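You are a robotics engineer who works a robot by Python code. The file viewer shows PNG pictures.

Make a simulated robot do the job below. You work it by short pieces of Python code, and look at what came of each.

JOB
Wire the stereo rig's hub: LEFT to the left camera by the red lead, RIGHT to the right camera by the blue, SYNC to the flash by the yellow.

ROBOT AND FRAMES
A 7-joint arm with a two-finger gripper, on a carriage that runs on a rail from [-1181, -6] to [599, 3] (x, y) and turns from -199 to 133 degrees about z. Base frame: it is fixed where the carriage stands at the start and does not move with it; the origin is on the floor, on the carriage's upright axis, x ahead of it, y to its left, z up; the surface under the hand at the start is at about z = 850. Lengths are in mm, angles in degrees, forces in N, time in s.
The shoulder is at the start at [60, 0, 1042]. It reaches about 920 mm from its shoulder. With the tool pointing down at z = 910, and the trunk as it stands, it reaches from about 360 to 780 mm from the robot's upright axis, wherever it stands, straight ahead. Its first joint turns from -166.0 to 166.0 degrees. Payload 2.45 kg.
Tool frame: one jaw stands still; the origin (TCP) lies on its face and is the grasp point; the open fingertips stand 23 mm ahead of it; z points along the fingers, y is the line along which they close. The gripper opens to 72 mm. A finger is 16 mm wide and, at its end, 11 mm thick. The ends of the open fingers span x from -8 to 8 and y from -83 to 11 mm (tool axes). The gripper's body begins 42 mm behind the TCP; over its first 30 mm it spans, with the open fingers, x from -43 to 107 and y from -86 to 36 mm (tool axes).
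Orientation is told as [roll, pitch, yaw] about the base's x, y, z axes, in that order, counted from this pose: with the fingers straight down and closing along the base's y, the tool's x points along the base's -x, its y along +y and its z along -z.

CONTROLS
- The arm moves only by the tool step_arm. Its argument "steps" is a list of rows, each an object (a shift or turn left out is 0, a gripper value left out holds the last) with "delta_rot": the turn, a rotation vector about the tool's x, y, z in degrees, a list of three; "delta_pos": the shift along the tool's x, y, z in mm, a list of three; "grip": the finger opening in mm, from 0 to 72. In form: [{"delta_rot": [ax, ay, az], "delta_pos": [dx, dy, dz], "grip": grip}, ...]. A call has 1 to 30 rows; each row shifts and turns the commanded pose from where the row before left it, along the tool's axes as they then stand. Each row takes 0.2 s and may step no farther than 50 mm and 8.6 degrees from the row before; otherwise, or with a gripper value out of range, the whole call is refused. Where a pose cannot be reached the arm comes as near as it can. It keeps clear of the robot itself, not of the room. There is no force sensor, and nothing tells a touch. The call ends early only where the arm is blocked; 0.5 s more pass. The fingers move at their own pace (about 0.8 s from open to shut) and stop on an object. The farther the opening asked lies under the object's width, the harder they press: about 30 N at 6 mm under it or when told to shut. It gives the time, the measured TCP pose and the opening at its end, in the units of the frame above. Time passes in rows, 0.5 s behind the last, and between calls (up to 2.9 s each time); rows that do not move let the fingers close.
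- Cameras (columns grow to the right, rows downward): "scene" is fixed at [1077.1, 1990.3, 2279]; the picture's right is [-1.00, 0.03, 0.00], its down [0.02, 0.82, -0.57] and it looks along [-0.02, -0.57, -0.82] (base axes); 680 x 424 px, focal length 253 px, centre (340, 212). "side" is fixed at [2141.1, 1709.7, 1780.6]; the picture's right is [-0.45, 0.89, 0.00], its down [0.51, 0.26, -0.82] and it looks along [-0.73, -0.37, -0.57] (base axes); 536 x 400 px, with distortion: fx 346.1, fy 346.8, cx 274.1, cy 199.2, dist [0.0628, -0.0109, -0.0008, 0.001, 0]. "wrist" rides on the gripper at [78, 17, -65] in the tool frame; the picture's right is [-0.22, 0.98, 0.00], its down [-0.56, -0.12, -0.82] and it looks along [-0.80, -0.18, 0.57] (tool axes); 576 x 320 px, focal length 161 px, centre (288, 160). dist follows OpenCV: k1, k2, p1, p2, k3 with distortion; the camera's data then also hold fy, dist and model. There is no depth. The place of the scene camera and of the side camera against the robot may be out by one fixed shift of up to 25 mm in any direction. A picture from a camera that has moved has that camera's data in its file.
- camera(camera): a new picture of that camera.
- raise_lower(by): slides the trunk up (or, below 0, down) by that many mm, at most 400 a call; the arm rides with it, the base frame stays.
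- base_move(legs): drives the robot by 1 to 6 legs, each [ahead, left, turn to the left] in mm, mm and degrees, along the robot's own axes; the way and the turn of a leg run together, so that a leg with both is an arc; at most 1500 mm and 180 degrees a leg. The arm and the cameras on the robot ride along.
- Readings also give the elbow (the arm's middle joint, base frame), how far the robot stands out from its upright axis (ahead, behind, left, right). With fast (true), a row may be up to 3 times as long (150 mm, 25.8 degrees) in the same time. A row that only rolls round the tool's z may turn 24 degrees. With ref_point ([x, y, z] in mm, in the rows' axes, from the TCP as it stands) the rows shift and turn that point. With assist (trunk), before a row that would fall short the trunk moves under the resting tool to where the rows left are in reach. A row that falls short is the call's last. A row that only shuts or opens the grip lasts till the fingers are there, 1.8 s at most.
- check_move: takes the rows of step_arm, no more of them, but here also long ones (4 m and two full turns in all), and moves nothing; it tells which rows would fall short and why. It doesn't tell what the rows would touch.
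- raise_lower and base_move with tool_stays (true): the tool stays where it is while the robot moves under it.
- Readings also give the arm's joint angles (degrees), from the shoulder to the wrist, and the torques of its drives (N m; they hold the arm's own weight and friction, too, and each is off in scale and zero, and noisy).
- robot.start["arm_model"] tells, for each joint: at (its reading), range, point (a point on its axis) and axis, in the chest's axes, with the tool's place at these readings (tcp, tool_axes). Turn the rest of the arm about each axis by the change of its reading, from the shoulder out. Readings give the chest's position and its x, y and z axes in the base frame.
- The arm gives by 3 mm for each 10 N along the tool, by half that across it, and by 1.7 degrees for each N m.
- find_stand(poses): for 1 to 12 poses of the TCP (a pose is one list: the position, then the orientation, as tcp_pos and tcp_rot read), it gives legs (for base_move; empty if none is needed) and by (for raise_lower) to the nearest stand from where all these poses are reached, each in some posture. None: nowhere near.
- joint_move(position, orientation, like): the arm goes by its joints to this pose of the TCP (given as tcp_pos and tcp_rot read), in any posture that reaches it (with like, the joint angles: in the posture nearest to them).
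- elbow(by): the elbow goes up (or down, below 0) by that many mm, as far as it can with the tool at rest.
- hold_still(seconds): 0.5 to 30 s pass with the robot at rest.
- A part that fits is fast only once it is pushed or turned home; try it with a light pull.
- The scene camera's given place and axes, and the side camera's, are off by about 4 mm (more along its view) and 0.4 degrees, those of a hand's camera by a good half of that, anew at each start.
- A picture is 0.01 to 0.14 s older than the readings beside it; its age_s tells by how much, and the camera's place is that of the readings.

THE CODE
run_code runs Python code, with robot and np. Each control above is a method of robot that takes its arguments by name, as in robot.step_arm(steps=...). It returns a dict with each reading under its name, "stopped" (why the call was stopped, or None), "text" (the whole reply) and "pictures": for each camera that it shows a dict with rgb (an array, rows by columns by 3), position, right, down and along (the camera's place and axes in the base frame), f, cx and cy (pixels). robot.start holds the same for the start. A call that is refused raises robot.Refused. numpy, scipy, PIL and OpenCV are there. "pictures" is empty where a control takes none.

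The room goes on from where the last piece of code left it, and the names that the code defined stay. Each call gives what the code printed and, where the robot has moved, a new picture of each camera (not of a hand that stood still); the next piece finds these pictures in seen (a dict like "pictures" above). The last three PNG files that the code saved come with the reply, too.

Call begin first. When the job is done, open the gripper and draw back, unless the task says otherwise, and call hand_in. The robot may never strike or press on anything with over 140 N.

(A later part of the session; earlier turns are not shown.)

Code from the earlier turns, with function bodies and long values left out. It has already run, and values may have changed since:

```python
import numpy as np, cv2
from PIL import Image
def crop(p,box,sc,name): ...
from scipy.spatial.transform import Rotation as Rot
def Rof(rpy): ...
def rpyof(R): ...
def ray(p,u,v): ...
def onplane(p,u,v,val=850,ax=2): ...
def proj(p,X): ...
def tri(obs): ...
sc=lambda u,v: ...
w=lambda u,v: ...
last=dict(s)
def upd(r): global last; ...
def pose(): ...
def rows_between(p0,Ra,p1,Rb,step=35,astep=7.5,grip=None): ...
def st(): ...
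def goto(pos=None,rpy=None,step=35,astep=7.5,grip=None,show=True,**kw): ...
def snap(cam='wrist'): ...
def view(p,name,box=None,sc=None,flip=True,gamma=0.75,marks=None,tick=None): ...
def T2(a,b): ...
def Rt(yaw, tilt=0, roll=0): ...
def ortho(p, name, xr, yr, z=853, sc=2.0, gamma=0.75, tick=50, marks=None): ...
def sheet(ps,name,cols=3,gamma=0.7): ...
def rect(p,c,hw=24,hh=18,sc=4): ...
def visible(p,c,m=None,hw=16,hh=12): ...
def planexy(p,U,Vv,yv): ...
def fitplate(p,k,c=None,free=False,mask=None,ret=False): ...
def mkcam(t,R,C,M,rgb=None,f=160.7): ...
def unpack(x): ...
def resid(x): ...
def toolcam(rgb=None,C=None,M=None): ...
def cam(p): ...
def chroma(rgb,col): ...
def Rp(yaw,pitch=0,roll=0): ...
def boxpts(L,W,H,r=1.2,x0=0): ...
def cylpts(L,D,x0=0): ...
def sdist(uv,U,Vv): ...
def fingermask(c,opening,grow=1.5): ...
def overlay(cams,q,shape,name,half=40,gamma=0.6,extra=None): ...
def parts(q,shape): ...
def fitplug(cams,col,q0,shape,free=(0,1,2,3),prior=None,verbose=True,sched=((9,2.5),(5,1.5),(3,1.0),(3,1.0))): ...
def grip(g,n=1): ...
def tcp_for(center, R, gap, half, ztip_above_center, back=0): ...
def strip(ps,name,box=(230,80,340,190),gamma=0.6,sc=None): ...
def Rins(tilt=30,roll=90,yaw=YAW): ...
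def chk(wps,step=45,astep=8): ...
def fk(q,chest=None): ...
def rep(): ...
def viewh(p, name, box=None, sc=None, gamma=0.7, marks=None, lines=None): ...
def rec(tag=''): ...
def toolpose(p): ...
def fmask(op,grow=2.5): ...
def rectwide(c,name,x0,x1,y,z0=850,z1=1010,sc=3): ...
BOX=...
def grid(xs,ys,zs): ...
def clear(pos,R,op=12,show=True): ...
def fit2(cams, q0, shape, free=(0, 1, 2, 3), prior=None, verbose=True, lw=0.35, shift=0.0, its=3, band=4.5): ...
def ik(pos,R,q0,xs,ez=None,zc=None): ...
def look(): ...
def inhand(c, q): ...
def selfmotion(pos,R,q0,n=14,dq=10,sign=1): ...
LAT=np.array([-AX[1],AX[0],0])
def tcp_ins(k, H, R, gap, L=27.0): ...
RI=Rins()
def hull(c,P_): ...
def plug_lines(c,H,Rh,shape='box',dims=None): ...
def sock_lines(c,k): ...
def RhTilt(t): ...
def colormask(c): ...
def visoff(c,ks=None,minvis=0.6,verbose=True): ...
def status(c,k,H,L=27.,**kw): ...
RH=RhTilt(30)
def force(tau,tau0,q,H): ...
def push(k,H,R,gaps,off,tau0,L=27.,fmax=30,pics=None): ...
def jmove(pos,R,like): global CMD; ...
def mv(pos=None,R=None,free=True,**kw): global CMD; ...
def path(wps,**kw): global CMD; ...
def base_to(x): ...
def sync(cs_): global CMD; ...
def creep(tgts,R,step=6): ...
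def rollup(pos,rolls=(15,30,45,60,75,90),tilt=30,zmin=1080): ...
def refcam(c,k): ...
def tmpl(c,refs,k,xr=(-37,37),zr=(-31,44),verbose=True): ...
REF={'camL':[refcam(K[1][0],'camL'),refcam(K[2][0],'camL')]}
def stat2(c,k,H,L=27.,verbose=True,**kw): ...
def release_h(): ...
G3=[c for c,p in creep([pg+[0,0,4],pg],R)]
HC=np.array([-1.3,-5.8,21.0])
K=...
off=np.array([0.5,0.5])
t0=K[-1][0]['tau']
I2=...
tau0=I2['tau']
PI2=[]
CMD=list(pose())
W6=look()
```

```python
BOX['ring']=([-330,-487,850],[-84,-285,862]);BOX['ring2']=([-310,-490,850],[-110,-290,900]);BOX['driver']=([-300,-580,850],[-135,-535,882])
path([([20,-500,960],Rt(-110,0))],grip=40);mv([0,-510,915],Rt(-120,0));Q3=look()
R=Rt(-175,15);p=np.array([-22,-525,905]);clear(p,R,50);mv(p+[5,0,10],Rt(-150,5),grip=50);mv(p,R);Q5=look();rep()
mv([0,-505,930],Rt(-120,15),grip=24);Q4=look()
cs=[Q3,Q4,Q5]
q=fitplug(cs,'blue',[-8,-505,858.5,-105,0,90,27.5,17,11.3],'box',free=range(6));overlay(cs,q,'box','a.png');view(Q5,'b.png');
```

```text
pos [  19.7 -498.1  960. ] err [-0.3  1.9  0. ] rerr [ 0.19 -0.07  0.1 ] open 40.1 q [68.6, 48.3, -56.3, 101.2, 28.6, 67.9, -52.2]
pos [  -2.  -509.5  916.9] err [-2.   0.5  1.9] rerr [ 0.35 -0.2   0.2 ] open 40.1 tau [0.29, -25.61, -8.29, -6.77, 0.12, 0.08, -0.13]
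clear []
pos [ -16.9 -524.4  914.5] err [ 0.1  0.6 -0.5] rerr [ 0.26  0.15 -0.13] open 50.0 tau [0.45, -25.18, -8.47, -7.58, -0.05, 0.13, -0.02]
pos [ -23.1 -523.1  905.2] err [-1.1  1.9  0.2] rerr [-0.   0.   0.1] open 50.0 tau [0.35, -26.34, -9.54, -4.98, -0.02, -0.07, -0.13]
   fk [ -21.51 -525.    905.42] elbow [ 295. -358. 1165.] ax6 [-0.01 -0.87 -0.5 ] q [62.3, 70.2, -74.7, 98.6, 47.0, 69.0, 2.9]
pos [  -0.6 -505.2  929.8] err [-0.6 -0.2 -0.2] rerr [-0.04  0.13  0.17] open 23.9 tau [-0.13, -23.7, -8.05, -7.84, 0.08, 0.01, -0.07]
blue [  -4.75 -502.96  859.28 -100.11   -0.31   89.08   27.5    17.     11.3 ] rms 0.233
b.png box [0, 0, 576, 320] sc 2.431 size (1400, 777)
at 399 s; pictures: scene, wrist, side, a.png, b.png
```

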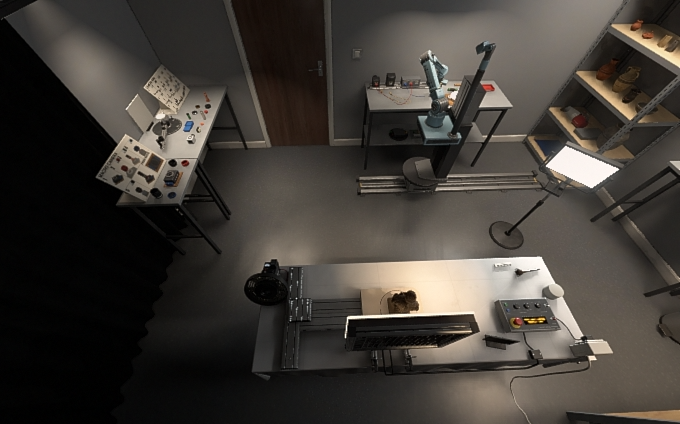

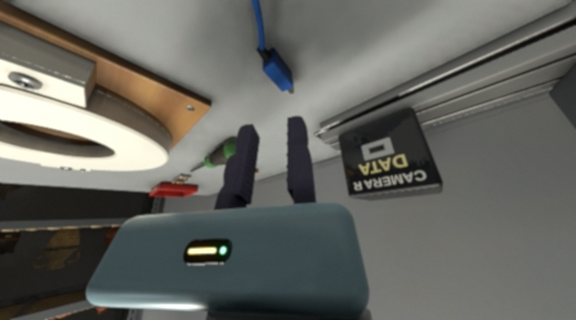

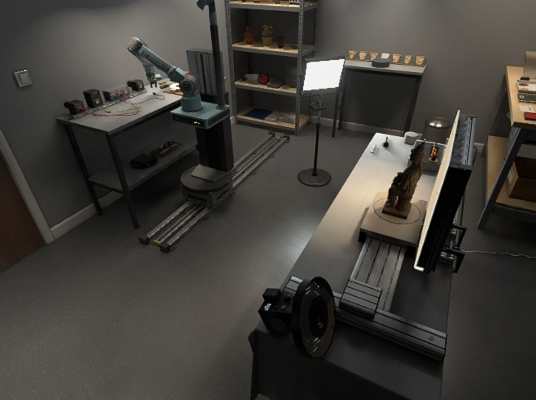

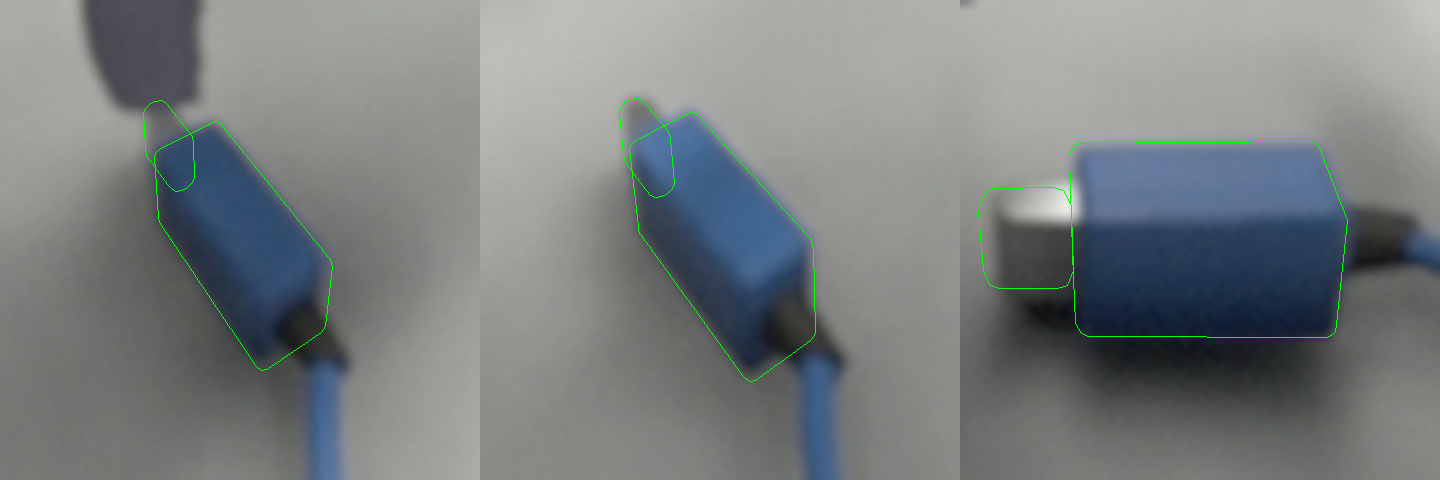

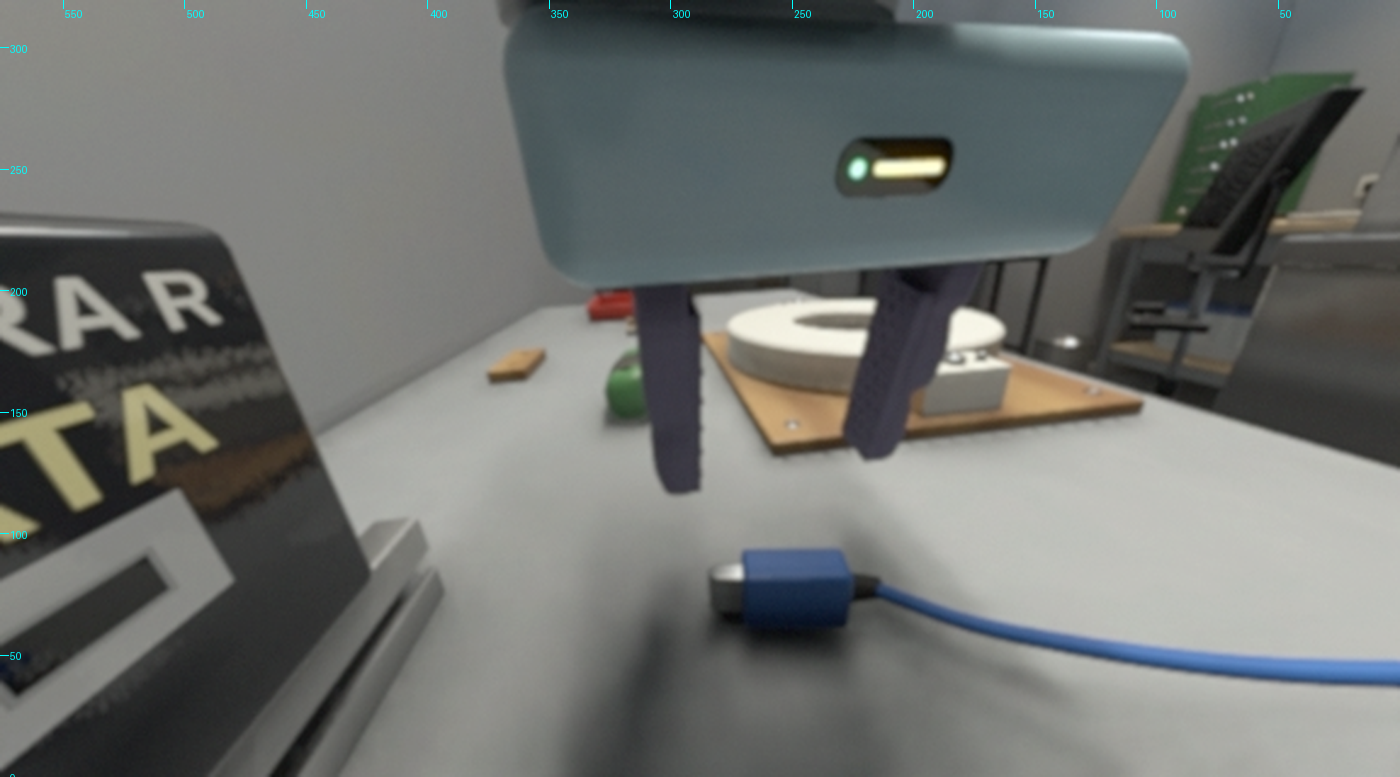

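```python
pc=np.array([-4.8,-503,858.4]);R=Rt(-100.1,30);pg=tcp_for(pc,R,1.2,5.5,-2.2,0.5);clear(pg,R,24)
mv(pg+[0,0,35],R)
K=creep([pg+[0,0,18],pg+[0,0,14],pg+[0,0,10]],R);sync(K)
cs=[K[0][0],K[2][0]]
q=fitplug(cs,'blue',[*pc[:2],859.2,-100,0,90,27.5,17,11.3],'box',free=(0,1,3),prior=[1,1,1,3,1,1,1,1,1]);overlay(cs,q,'box','b.png')
if np.linalg.norm(q[:2]-pc[:2])<2.5:
    G4=[c for c,p in creep([pg+[0,0,4],pg],R)]
    grip(0,2);G4.append(look())
    for c in G4: print(c['t'],c['fk'][0],c['tau'])
    mv(CMD[0]+[0,0,20],step=7);G4.append(look());print(inhand(G4[2],np.array([*pc,-100.1,0,90])))
    strip([G3[3],G4[1],G4[2],G4[3]],'a.png',(255,105,305,155));rep()
```

```text
clear [('cam', 'table', 8.7), ('fingers', 'table', 1.9)]
pos [   4.1 -491.9  912.1] err [0.2  0.46 0.98] rerr [ 0.18 -0.12  0.15] open 23.9 tau [-0.08, -21.57, -6.32, -7.18, 0.28, 0.17, -0.03]
sync [0.59 0.44 0.19]
blue [  -4.88 -502.52  859.2  -106.83    0.     90.     27.5    17.     11.3 ] rms 0.295
opening 10.8 [5.1, -492.7, 876.4]
[   4.73 -492.52  878.74] [   3.   -494.39  879.3 ] [  0.37 -23.52  -6.42  -6.44   0.48   0.27  -0.13]
[   5.17 -492.67  875.87] [   3.74 -493.55  875.62] [  0.47 -23.19  -6.11  -5.87   0.39   0.33  -0.24]
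[   5.11 -492.57  875.92] [   3.64 -493.47  875.67] [ -0.16 -23.04  -6.12  -6.     0.41   0.33  -0.09]
pos [   5.5 -492.3  896.2] err [1.6  0.06 0.08] rerr [ 0.17 -0.21  0.1 ] open 10.8 tau [-0.09, -22.34, -6.12, -6.86, 0.4, 0.13, -0.09]
(array([-1.71, -7.98, 21.16]), array([[-0.87, -0.5 , -0.  ],
       [-0.  ,  0.  , -1.  ],
       [ 0.5 , -0.87, -0.  ]]))
   fk [   4.23 -494.49  895.77] elbow [ 222. -312. 1292.] ax6 [-0.52 -0.86 -0.04] q [71.2, 48.1, -49.0, 122.5, 100.1, 42.1, -114.5]
at 406 s; pictures: scene, wrist, side, b.png, a.png
```

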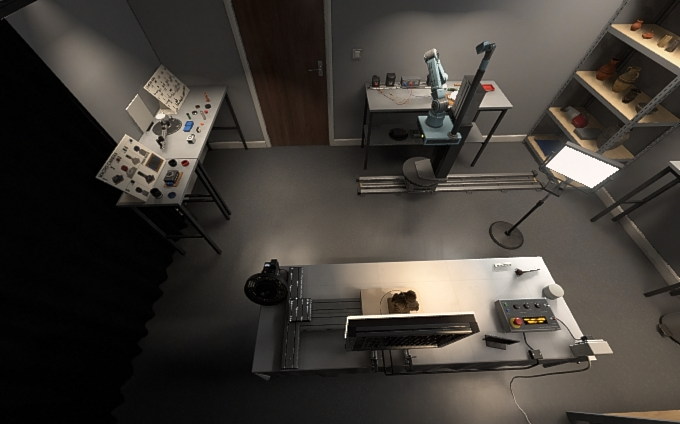

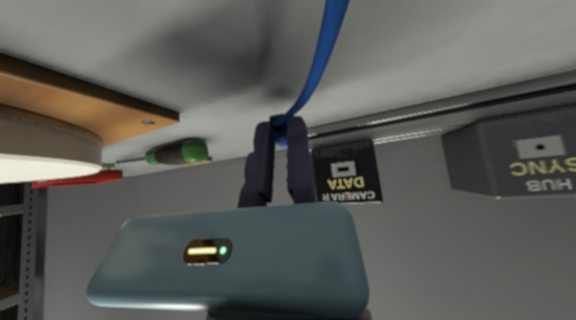

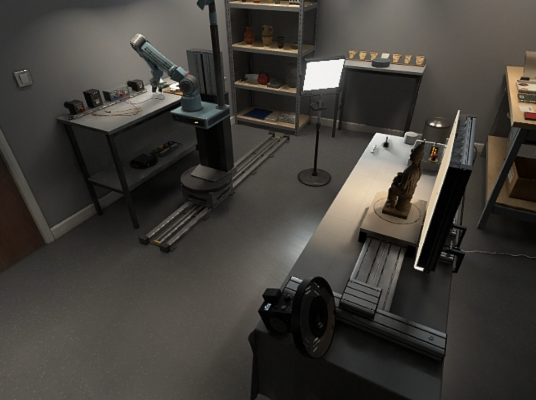

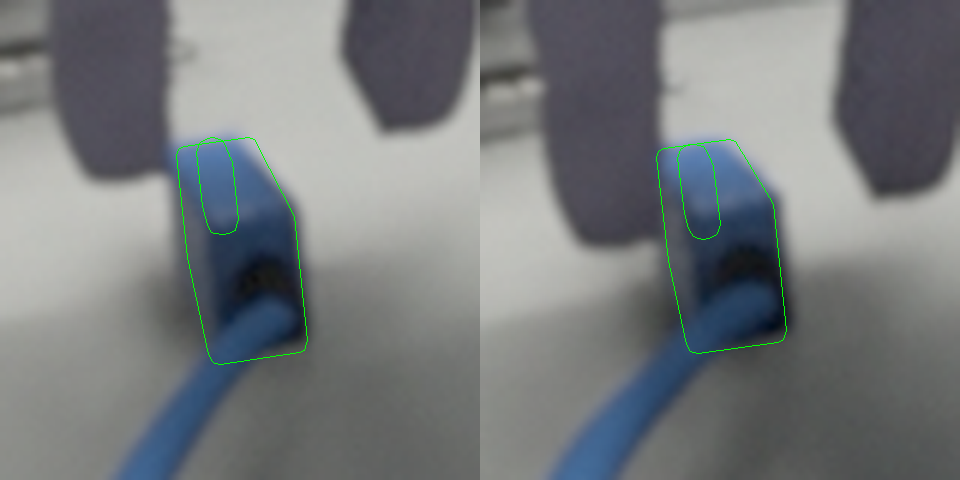

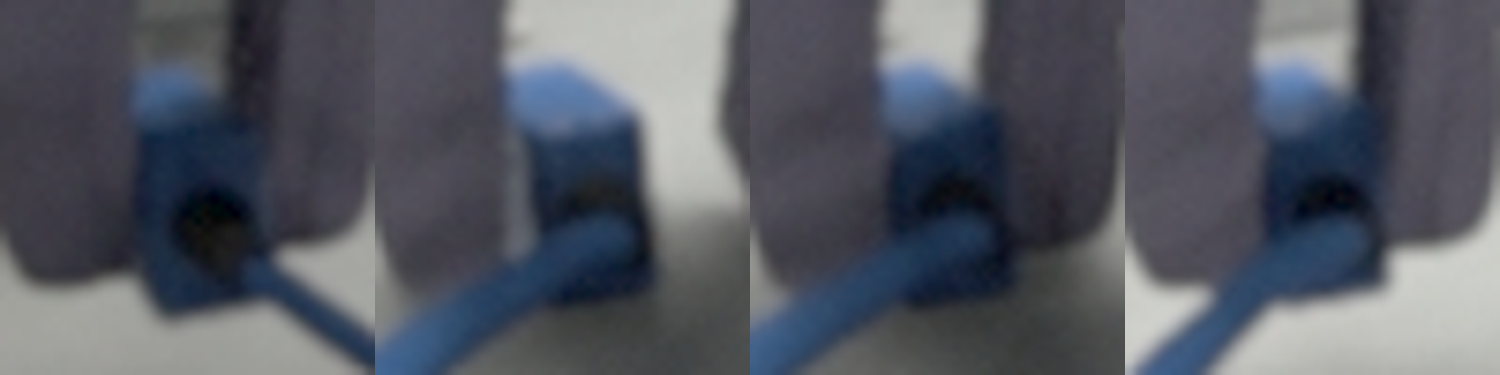

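```python
HD=HC-0.5*np.array([0.5,0,0.866])
mv([50,-470,1000],Rins(30,0),step=20);rep()
def simroll(q0,pos,xs0,xs1,zc):
    q=np.array(q0,float);emin=1e9
    def step(q,pos,R,xs):
        for it in range(3):
            t,Rr,pts,axs=fk(q,(np.array([xs,1.,zc]),np.eye(3)))
            J=np.vstack([np.cross(axs,(t-pts)/1000).T,axs.T]);e=np.concatenate([(pos-t)/1000,Rot.from_matrix(R@Rr.T).as_rotvec()])
            q=q+np.degrees(J.T@np.linalg.solve(J@J.T+1e-6*np.eye(6),e))
        return q,pts[3]
    for xs in np.linspace(xs0,xs1,20): q,e=step(q,pos,Rins(30,0),xs)
    qs=q.copy()
    for rl in np.linspace(0,90,46): q,e=step(q,pos,Rins(30,rl),xs1);emin=min(emin,e[2])
    print(xs1,qs.round(),'->',q.round(),e.round())
simroll([106.7,19.4,-2.5,121.7,40.5,17.0,-65.0],np.array([516,-470,1029.]),590,590,1042)
simroll([74.9,33.9,-42.7,123.8,85.0,35.1,-111.7],np.array([343,-479,965.]),407,407,1042)
for xs in(-100,-50,0,40,80,130,180): simroll(last['joint angles'],CMD[0],last['chest position'][0],xs,1042)
```

```text
pos [  52.3 -470.9 1001.4] err [ 2.3 -0.9  1.4] rerr [-0.    0.17 -0.04] open 10.8 tau [0.33, -18.08, -3.7, -9.53, 0.28, 0.2, -0.12]
   fk [  50.98 -472.42 1000.42] elbow [ 221. -213. 1379.] ax6 [-0.15 -0.99 -0.01] q [62.8, 29.9, -52.8, 125.3, 76.3, 35.9, -100.5]
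590 [108.  19.  -2. 122.  41.  17. -66.] -> [ 34.  79. -80. 131.  51. -23. -42.] [ 962. -252. 1111.]
407 [  75.   34.  -43.  124.   85.   35. -112.] -> [  31.  106.  -88.  128.  147.   13. -139.] [ 784. -230.  931.]
-100 [ 34.  31. -55. 126.  75.  22. -68.] -> [  8. 105. -96. 116.  24.  35. -33.] [345. -89. 941.]
-50 [ 42.  29. -53. 127.  79.  24. -80.] -> [ 11. 106. -96. 121.  37.  26. -42.] [ 386. -114.  935.]
0 [ 50.  29. -53. 128.  80.  28. -90.] -> [ 16. 105. -94. 125.  55.  17. -55.] [ 428. -145.  943.]
40 [ 56.  29. -53. 127.  79.  32. -96.] -> [  21.   93.  -85.  128.  115.   -3. -108.] [ 465. -179. 1016.]
80 [  62.   30.  -52.  126.   77.   36. -101.] -> [  26.  101.  -90.  130.  130.   10. -127.] [ 482. -207.  965.]
130 [  70.   32.  -52.  123.   74.   41. -106.] -> [  33.  105.  -93.  131.  143.   20. -142.] [ 499. -245.  942.]
180 [  78.   34.  -51.  119.   71.   46. -109.] -> [  41.  105.  -93.  130.  152.   27. -153.] [ 513. -283.  936.]
at 408 s; pictures: scene, wrist, side
```

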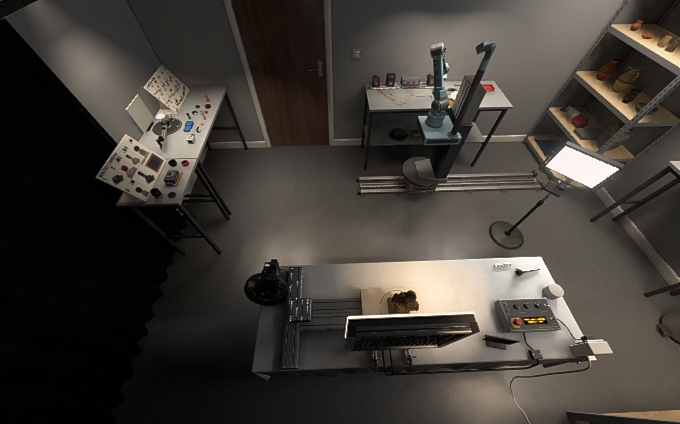

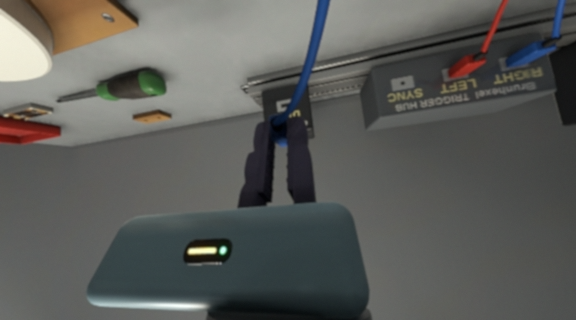

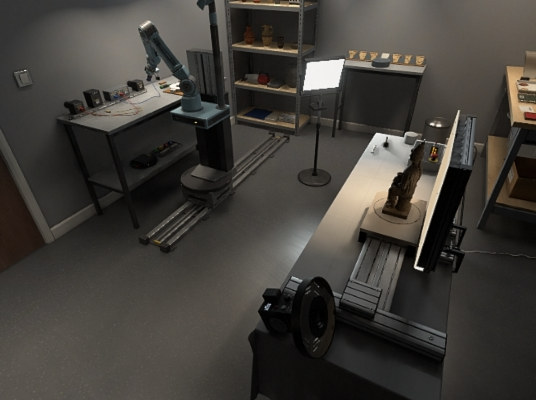

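```python
rollup([50,-470,1000],rolls=(20,40,55,65),zmin=1090)
for x in(45,5,-35,-70):
    base_to(x)
    if last['joint angles'][5]<-14 or last['elbow'][2]<1010: break
```

```text
20   fk [  50.01 -472.23  999.5 ] elbow [ 269. -208. 1368.] ax6 [-0.26 -0.96  0.07] q [51.5, 33.1, -58.3, 127.5, 91.8, 16.6, -108.3]
40   fk [  48.34 -469.98 1000.74] elbow [ 379. -221. 1291.] ax6 [-0.43 -0.87  0.26] q [37.1, 50.3, -74.3, 129.2, 112.8, 15.3, -124.9]
55   fk [  49.71 -470.39  998.14] elbow [ 447. -228. 1196.] ax6 [-0.41 -0.82  0.41] q [31.4, 66.5, -81.7, 130.3, 122.8, 16.6, -131.1]
65   fk [  48.79 -470.45 1000.59] elbow [ 473. -227. 1128.] ax6 [-0.33 -0.81  0.47] q [29.3, 77.0, -85.6, 130.5, 125.6, 16.7, -131.2]
   fk [  50.84 -470.02 1000.22] elbow [ 440. -190. 1166.] ax6 [-0.26 -0.88  0.41] q [23.8, 71.0, -80.6, 129.1, 124.5, 3.9, -123.6]
base [38.8, -1.2, -0.1] [ 2.12 -0.24  0.6 ]
   fk [  51.98 -469.38 1000.86] elbow [ 405. -167. 1201.] ax6 [-0.23 -0.9   0.37] q [20.9, 65.4, -75.4, 127.4, 126.3, -7.2, -119.8]
base [9.3, -0.2, -0.1] [ 2.02  0.46 -1.1 ]
   fk [  53.1  -469.95 1000.82] elbow [ 354. -147. 1234.] ax6 [-0.21 -0.91  0.35] q [18.4, 59.6, -68.8, 124.3, 131.9, -20.5, -118.1]
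base [-36.1, 1.6, -0.1] [2.52 0.06 0.9 ]
at 417 s; pictures: scene, wrist, side
```

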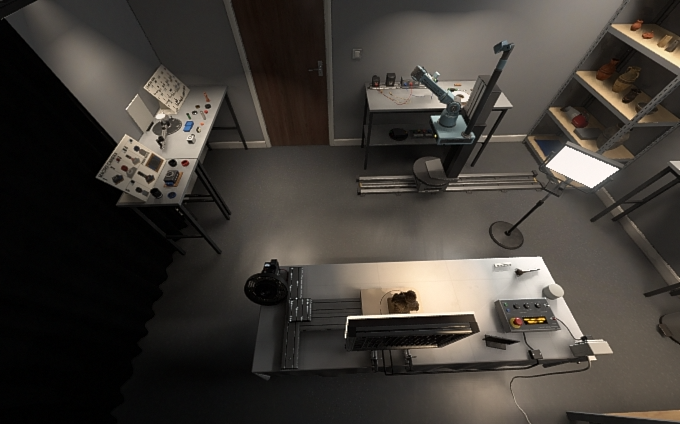

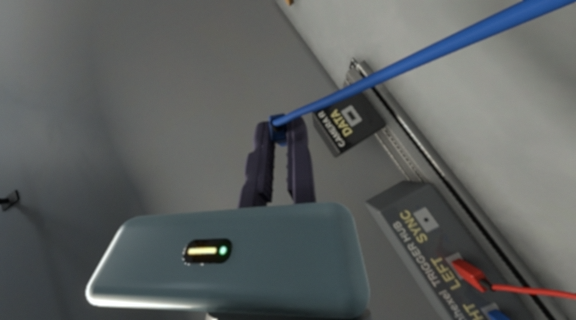

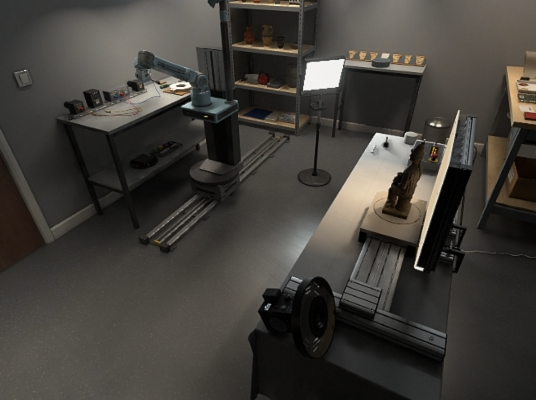

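```python
r=upd(robot.elbow(by=65));rep()
mv([50,-495,985],RI,astep=4,step=10);rep()
CMD[0]=CMD[0]+[1.2,0,0]
K=creep([tcp_ins('camR',HD,RI,45)+[0,0,45],tcp_ins('camR',HD,RI,30)+[0,0,36],tcp_ins('camR',HD,RI,22)+[0,0,30]],RI,step=12);rep()
for c,p in K: status(c,'camR',HD,ks=['camR']);print(c['t']-p)
I1=K[-1][0];viewh(I1,'b.png')
Image.fromarray(np.hstack([viewh(c,None,(260,105,300,150),12,lines=plug_lines(c,H,RH)) for c,H in((I1,HD),(K[0][0],HD),(PI2[0],HC))])).save('c.png');view(snap('side'),'a.png',(75,60,175,130),flip=False);
```

```text
fk [  52.08 -470.17 1001.44] elbow [ 291. -170. 1299.] ax6 [-0.04 -1.    0.08] q [27.0, 47.2, -52.7, 124.3, 115.2, -38.6, -96.0]
pos [  53.2 -494.8  985.1] err [3.2 0.2 0.1] rerr [ 0.02  0.36 -0.04] open 10.8 tau [-0.53, -24.09, -8.59, -3.58, -0.17, -0.58, -0.07]
   fk [  52.75 -495.8   986.71] elbow [ 348. -196. 1195.] ax6 [ 0.   -1.    0.08] q [26.5, 64.4, -54.8, 118.0, 118.5, -51.9, -95.2]
   fk [  49.64 -553.98  937.61] elbow [ 333. -246. 1146.] ax6 [-0.   -0.99  0.12] q [34.4, 71.4, -50.8, 105.5, 122.6, -53.2, -97.9]
   plate camR vis 1.0 off [ 0.62 -0.68] e 0.059
lat,up,gap: read [ 1.92 44.33 45.27] vis [ 1.3  45.02 45.28] fk [ 0.54 46.49 44.17] cmd [-0.   30.02 22.01] tau [  0.31 -25.06  -9.15  -2.77  -0.13  -0.61  -0.08]
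[ 1.92  0.27 -0.69]
   plate camR vis 1.0 off [-0.93 -0.31] e 0.045
lat,up,gap: read [ 0.69 35.31 29.36] vis [ 1.62 35.62 29.36] fk [ 1.01 37.6  28.65] cmd [ 0.   30.01 22.  ] tau [ -0.67 -24.79  -8.85  -3.51  -0.19  -0.58  -0.03]
[ 0.7  -0.63 -0.7 ]
   plate camR vis 1.0 off [-0.78 -0.3 ] e 0.042
lat,up,gap: read [-0.48 29.96 20.4 ] vis [ 0.3  30.26 20.39] fk [ 0.17 31.71 20.67] cmd [-0.01 30.02 22.02] tau [ -0.26 -26.34  -9.06  -3.58  -0.29  -0.57  -0.07]
[-0.46 -1.63 -0.06]
a.png box [75, 60, 175, 130] sc 14.0 size (1400, 980)
at 424 s; pictures: scene, wrist, side, b.png, c.png, a.png
```

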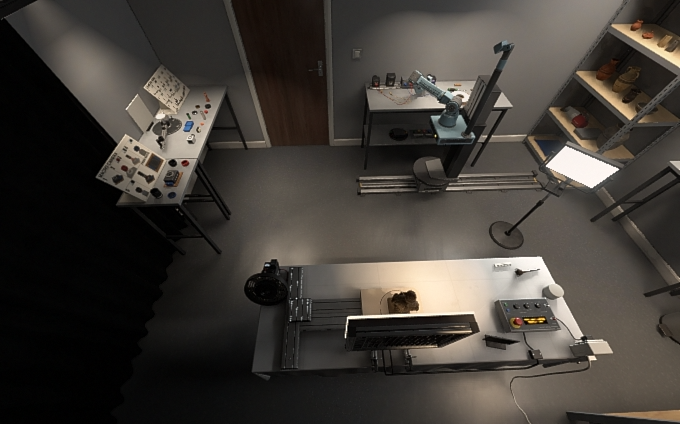

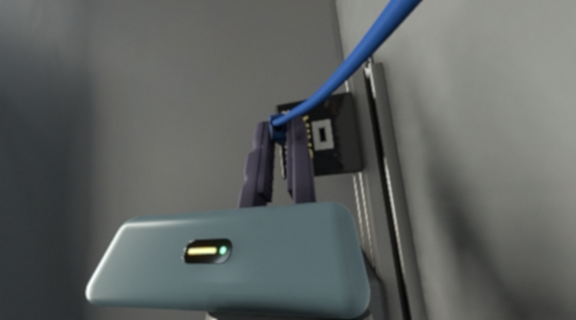

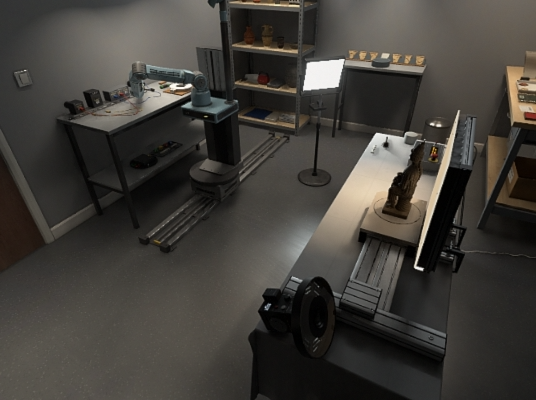

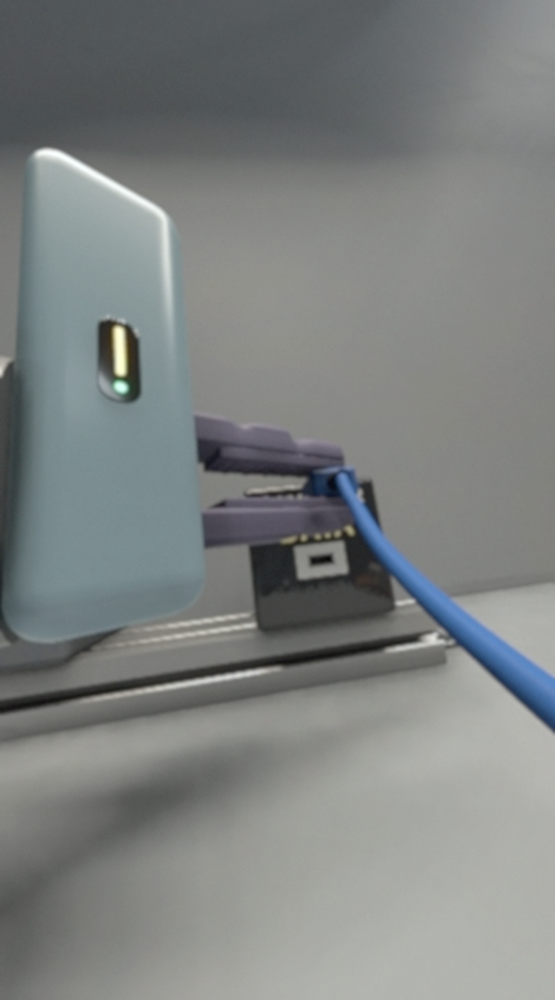

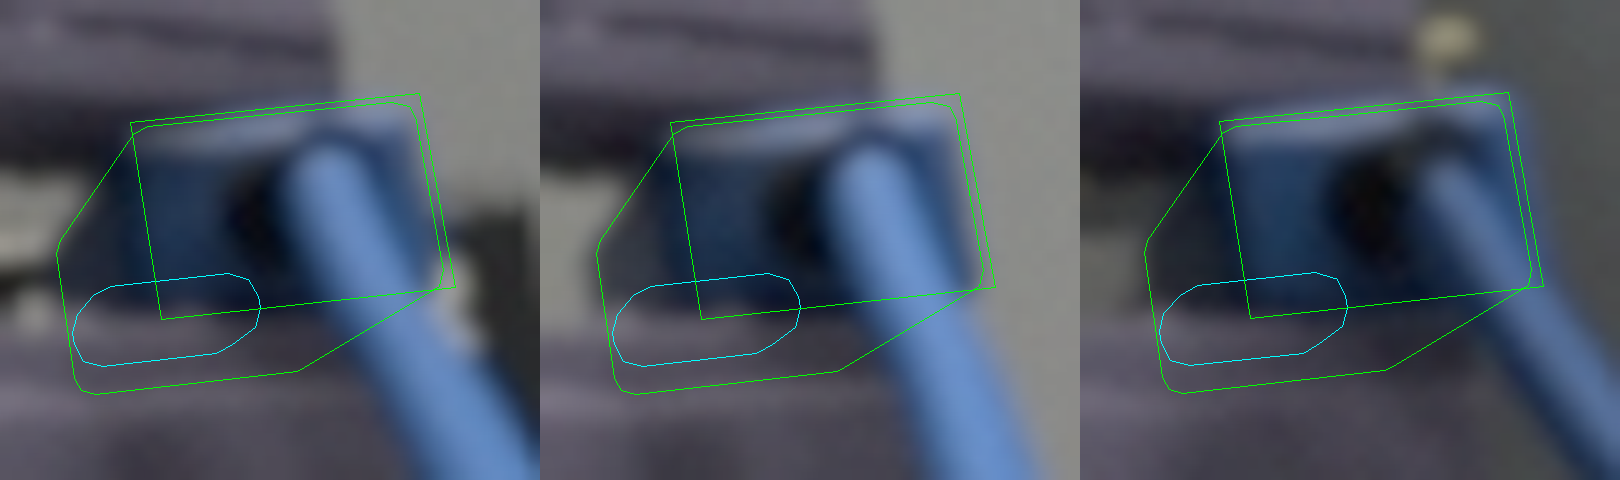

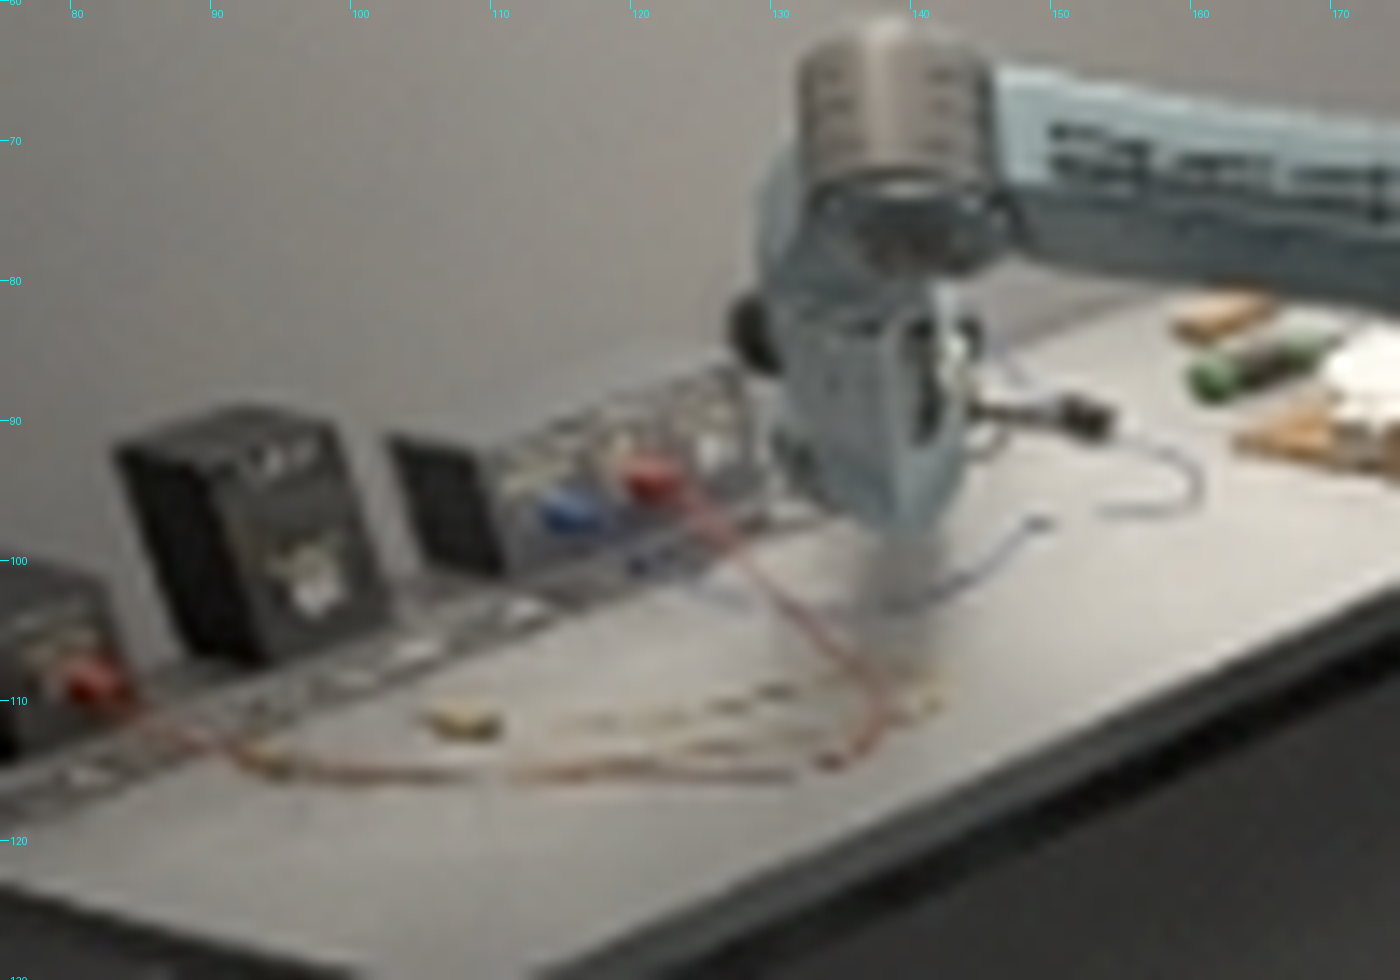

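```python
HD=HD+1.0*RH[:,0]-0.2*np.array([0.5,0,0.866])
REF['camR']=[refcam(K[1][0],'camR'),refcam(K[2][0],'camR')]
off=np.array([-0.9,0.0]);t0=K[-1][0]['tau']
for g,dz in((21,18),(20,10),(19,5),(18,0),(15,0)):
    mv(tcp_ins('camR',HD,RI,g)+LAT*off[0]+[0,0,off[1]+dz],RI,step=5,free=False,show=False);I2=look();stat2(I2,'camR',HD);print(I2['tau'])
    if I2['tau'][1]-t0[1]>2.8: print('touch?');break
rep();viewh(I2,'a.png',(240,80,340,180),lines=plug_lines(I2,HD,RH)+sock_lines(I2,'camR'));view(snap('side'),'b.png',(95,60,175,120),flip=False);
```

```text
tmpl [-0.74  0.07  0.81] 7719 corr 0.84
lat,up,gap: read [-0.24 17.66 20.13] tmpl [ 0.5  17.59 20.12] fk [-0.18 19.29 20.26] cmd [-0.9  18.02 21.  ]
[  0.04 -25.98  -9.19  -3.21  -0.22  -0.59  -0.05]
   tmpl [-1.16 -0.49  0.59] 5221 corr 0.7
lat,up,gap: read [-0.33  8.91 19.38] tmpl [ 0.83  9.4  19.37] fk [ 0.47 10.38 19.08] cmd [-0.9  10.01 20.01]
[  0.26 -26.64  -8.57  -3.3   -0.16  -0.62  -0.03]
   tmpl [-1.41 -0.68  0.66] 3826 corr 0.73
lat,up,gap: read [-0.53  3.83 18.48] tmpl [ 0.88  4.5  18.48] fk [ 0.54  5.07 18.44] cmd [-0.9   5.02 19.01]
[ -0.04 -26.45  -9.06  -3.08  -0.15  -0.61  -0.05]
   tmpl [-0.57 -0.37  0.69] 2776 corr 0.73
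lat,up,gap: read [ 0.25 -0.11 17.08] tmpl [ 0.82  0.26 17.07] fk [ 0.79  1.03 17.05] cmd [-0.9   0.   18.01]
[  0.19 -26.23  -8.89  -3.7   -0.08  -0.68  -0.06]
   tmpl [-1.76 -0.72  0.62] 2745 corr 0.71
lat,up,gap: read [-0.4  -0.42 14.89] tmpl [ 1.35  0.3  14.87] fk [ 1.23  1.41 14.28] cmd [-0.91  0.   15.01]
[ -0.43 -26.01  -9.11  -3.15  -0.22  -0.51  -0.06]
   fk [  50.54 -559.35  907.32] elbow [ 333. -256. 1121.] ax6 [ 0.  -1.   0.1] q [35.6, 75.0, -49.2, 102.9, 124.1, -53.8, -96.5]
b.png box [95, 60, 175, 120] sc 16.667 size (1333, 1000)
at 427 s; pictures: scene, wrist, side, a.png, b.png
```

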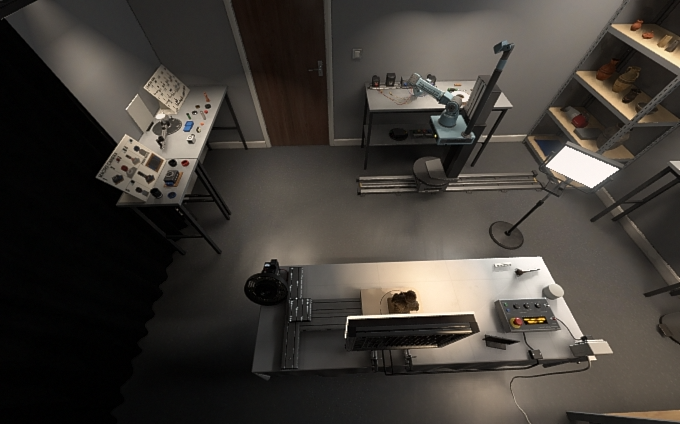

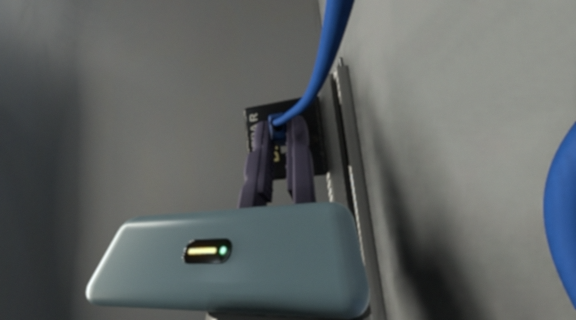

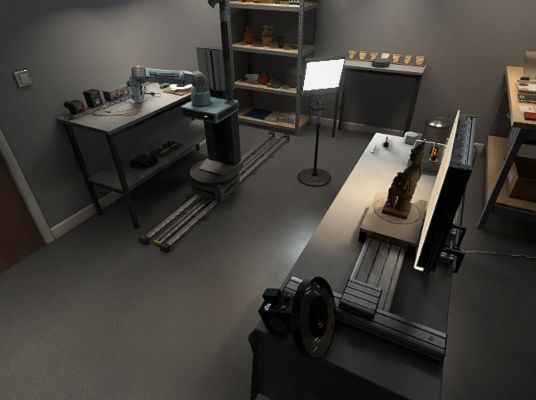

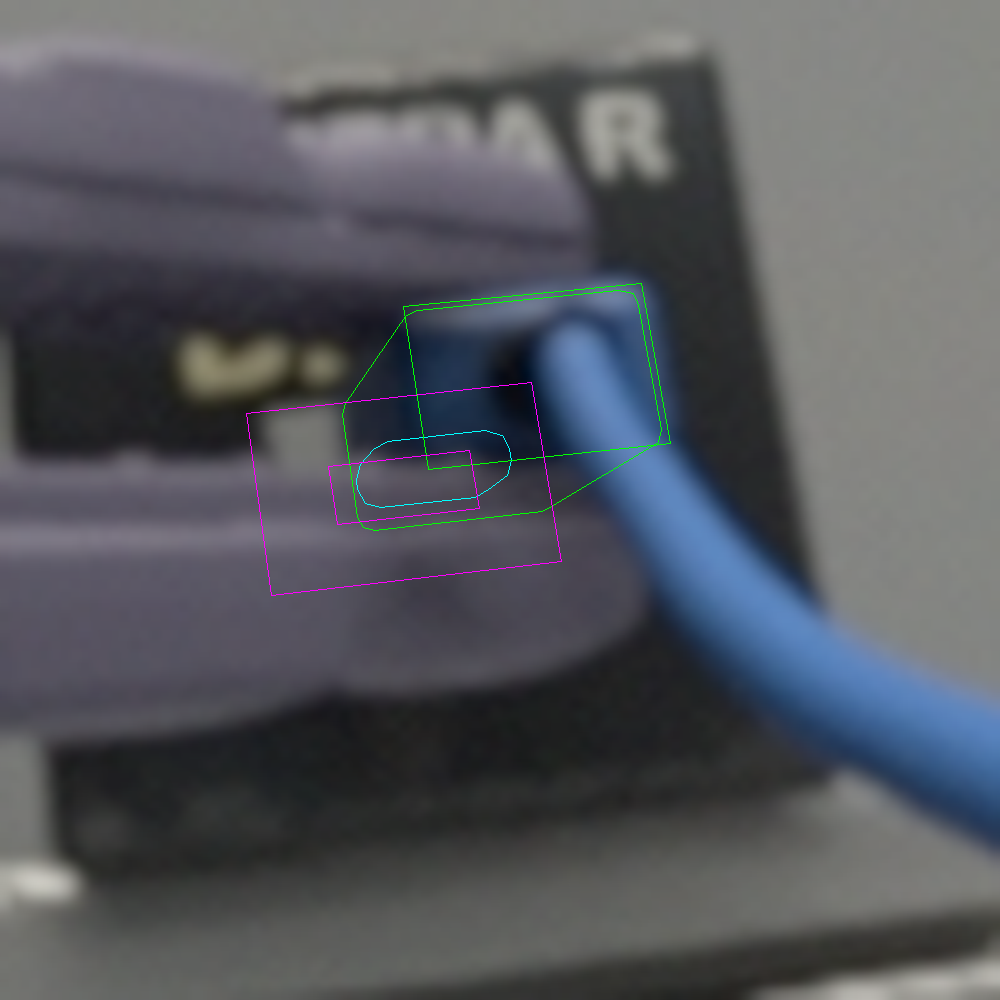

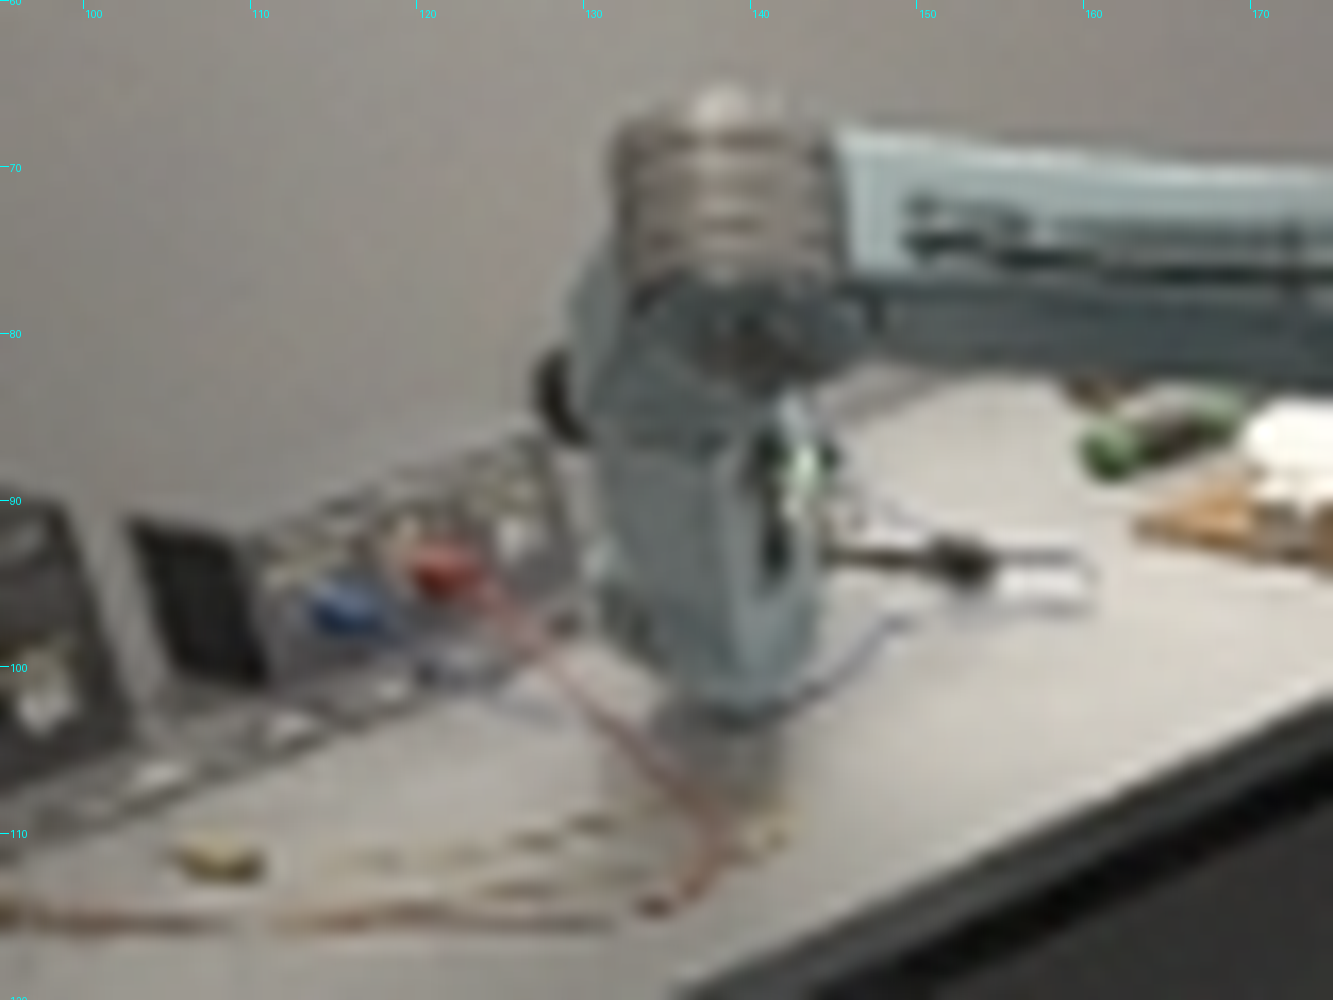

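```python
off=np.array([-1.9,-0.4])
mv(tcp_ins('camR',HD,RI,13)+LAT*off[0]+[0,0,off[1]],RI,step=5,free=False,show=False);I2=look();e=stat2(I2,'camR',HD)
if abs(e[0])<0.7 and abs(e[1])<0.7:
    tau0=I2['tau'];PI3=[]
    c=push('camR',HD,RI,[11,9,7,5,3,1,-0.5,-2,-3.5,-5,-6.3],off,tau0,pics=PI3,fmax=23)
    Image.fromarray(np.hstack([viewh(p,None,(255,100,315,160),5) for p in PI3[::2]])).save('a.png')
```

```text
tmpl [-1.94 -1.17  0.67] 2370 corr 0.74
lat,up,gap: read [-2.   -2.09 12.6 ] tmpl [-0.06 -0.92 12.59] fk [-0.99  0.42 12.09] cmd [-1.91 -0.39 13.02]
at 428 s; pictures: scene, wrist, side
```

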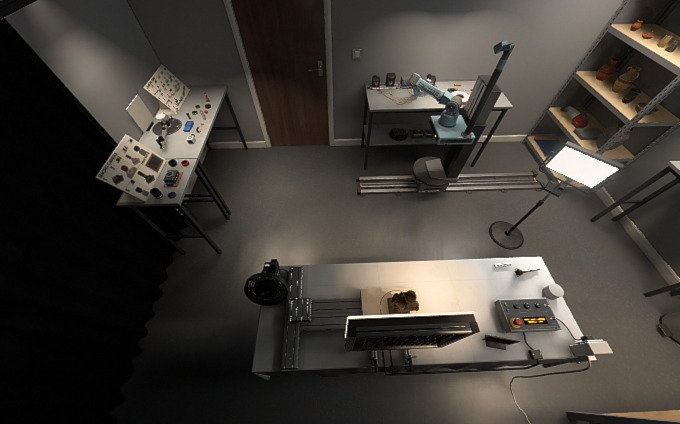

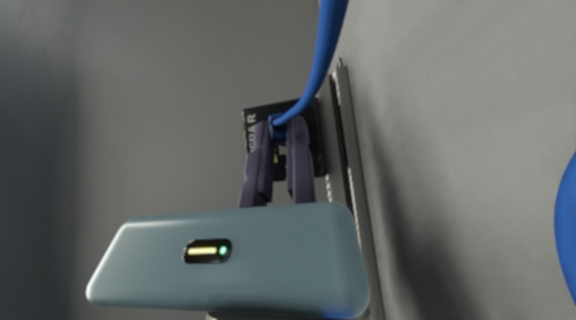

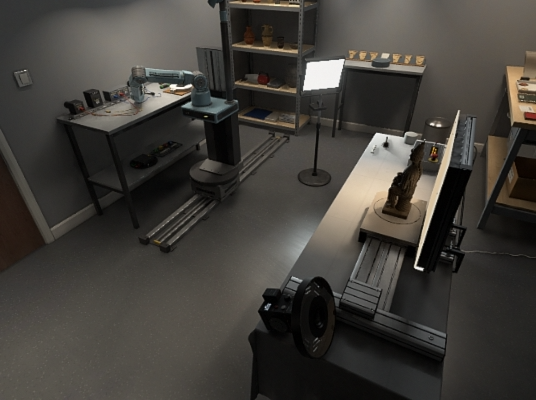

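```python
print(HD, off, CMD)
c=look()
print(stat2(c,'camR',HD))
```

```text
[-2.52 -5.8  20.89] [-1.9 -0.4] [array([  47.41, -560.64,  905.51]), array([[-0.51,  0.  , -0.86],
       [ 0.86,  0.  , -0.51],
       [-0.  , -1.  , -0.  ]])]
   tmpl [-1.91 -1.18  0.66] 2370 corr 0.74
lat,up,gap: read [-2.   -2.09 12.6 ] tmpl [-0.09 -0.92 12.59] fk [-0.99  0.42 12.09] cmd [-1.91 -0.39 13.02]
[-0.09 -0.92 12.59]
at 428 s; pictures: none, as the robot has not moved
```

```python
off=np.array([-1.8,0.15])
mv(tcp_ins('camR',HD,RI,13)+LAT*off[0]+[0,0,off[1]],RI,step=3,free=False,show=False)
c=look();stat2(c,'camR',HD)
tau0=c['tau'];print(tau0,I2['tau'])
pics=[]
c=push('camR',HD,RI,[11,9,7,5],off,tau0,fmax=20,pics=pics)
Image.fromarray(np.hstack([viewh(p,None,(240,50,360,170),5) for p in (pics[0],pics[-1])])).save('a.png')
```

```text
tmpl [-0.77 -0.28  0.64] 2823 corr 0.7
lat,up,gap: read [-0.75 -0.18 12.69] tmpl [ 0.02  0.1  12.68] fk [-0.14  0.93 12.39] cmd [-1.8   0.17 13.01]
[  0.01 -27.22  -9.18  -2.84  -0.17  -0.59  -0.13] [ -0.19 -26.7   -9.13  -3.21  -0.23  -0.55  -0.01]
cmd gap 11 read [-0.77 -1.62 11.13] vis None fk [-0.61  1.31 10.85] F lat,up,push [-0.4 -0.2  0.7] open 10.8
cmd gap 9 read [-1.35 -0.26  9.48] vis None fk [-0.87  1.76  9.41] F lat,up,push [-0.5 -2.4  2.2] open 10.8
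cmd gap 7 read [-0.97  0.24  8.36] vis None fk [-0.98  1.3   7.98] F lat,up,push [ 0.4 -1.2  3.7] open 10.8
cmd gap 5 read [-0.81  0.3   7.23] vis None fk [-1.28  1.19  7.24] F lat,up,push [ 0.1 -1.   7.2] open 10.8
at 430 s; pictures: scene, wrist, side, a.png
```

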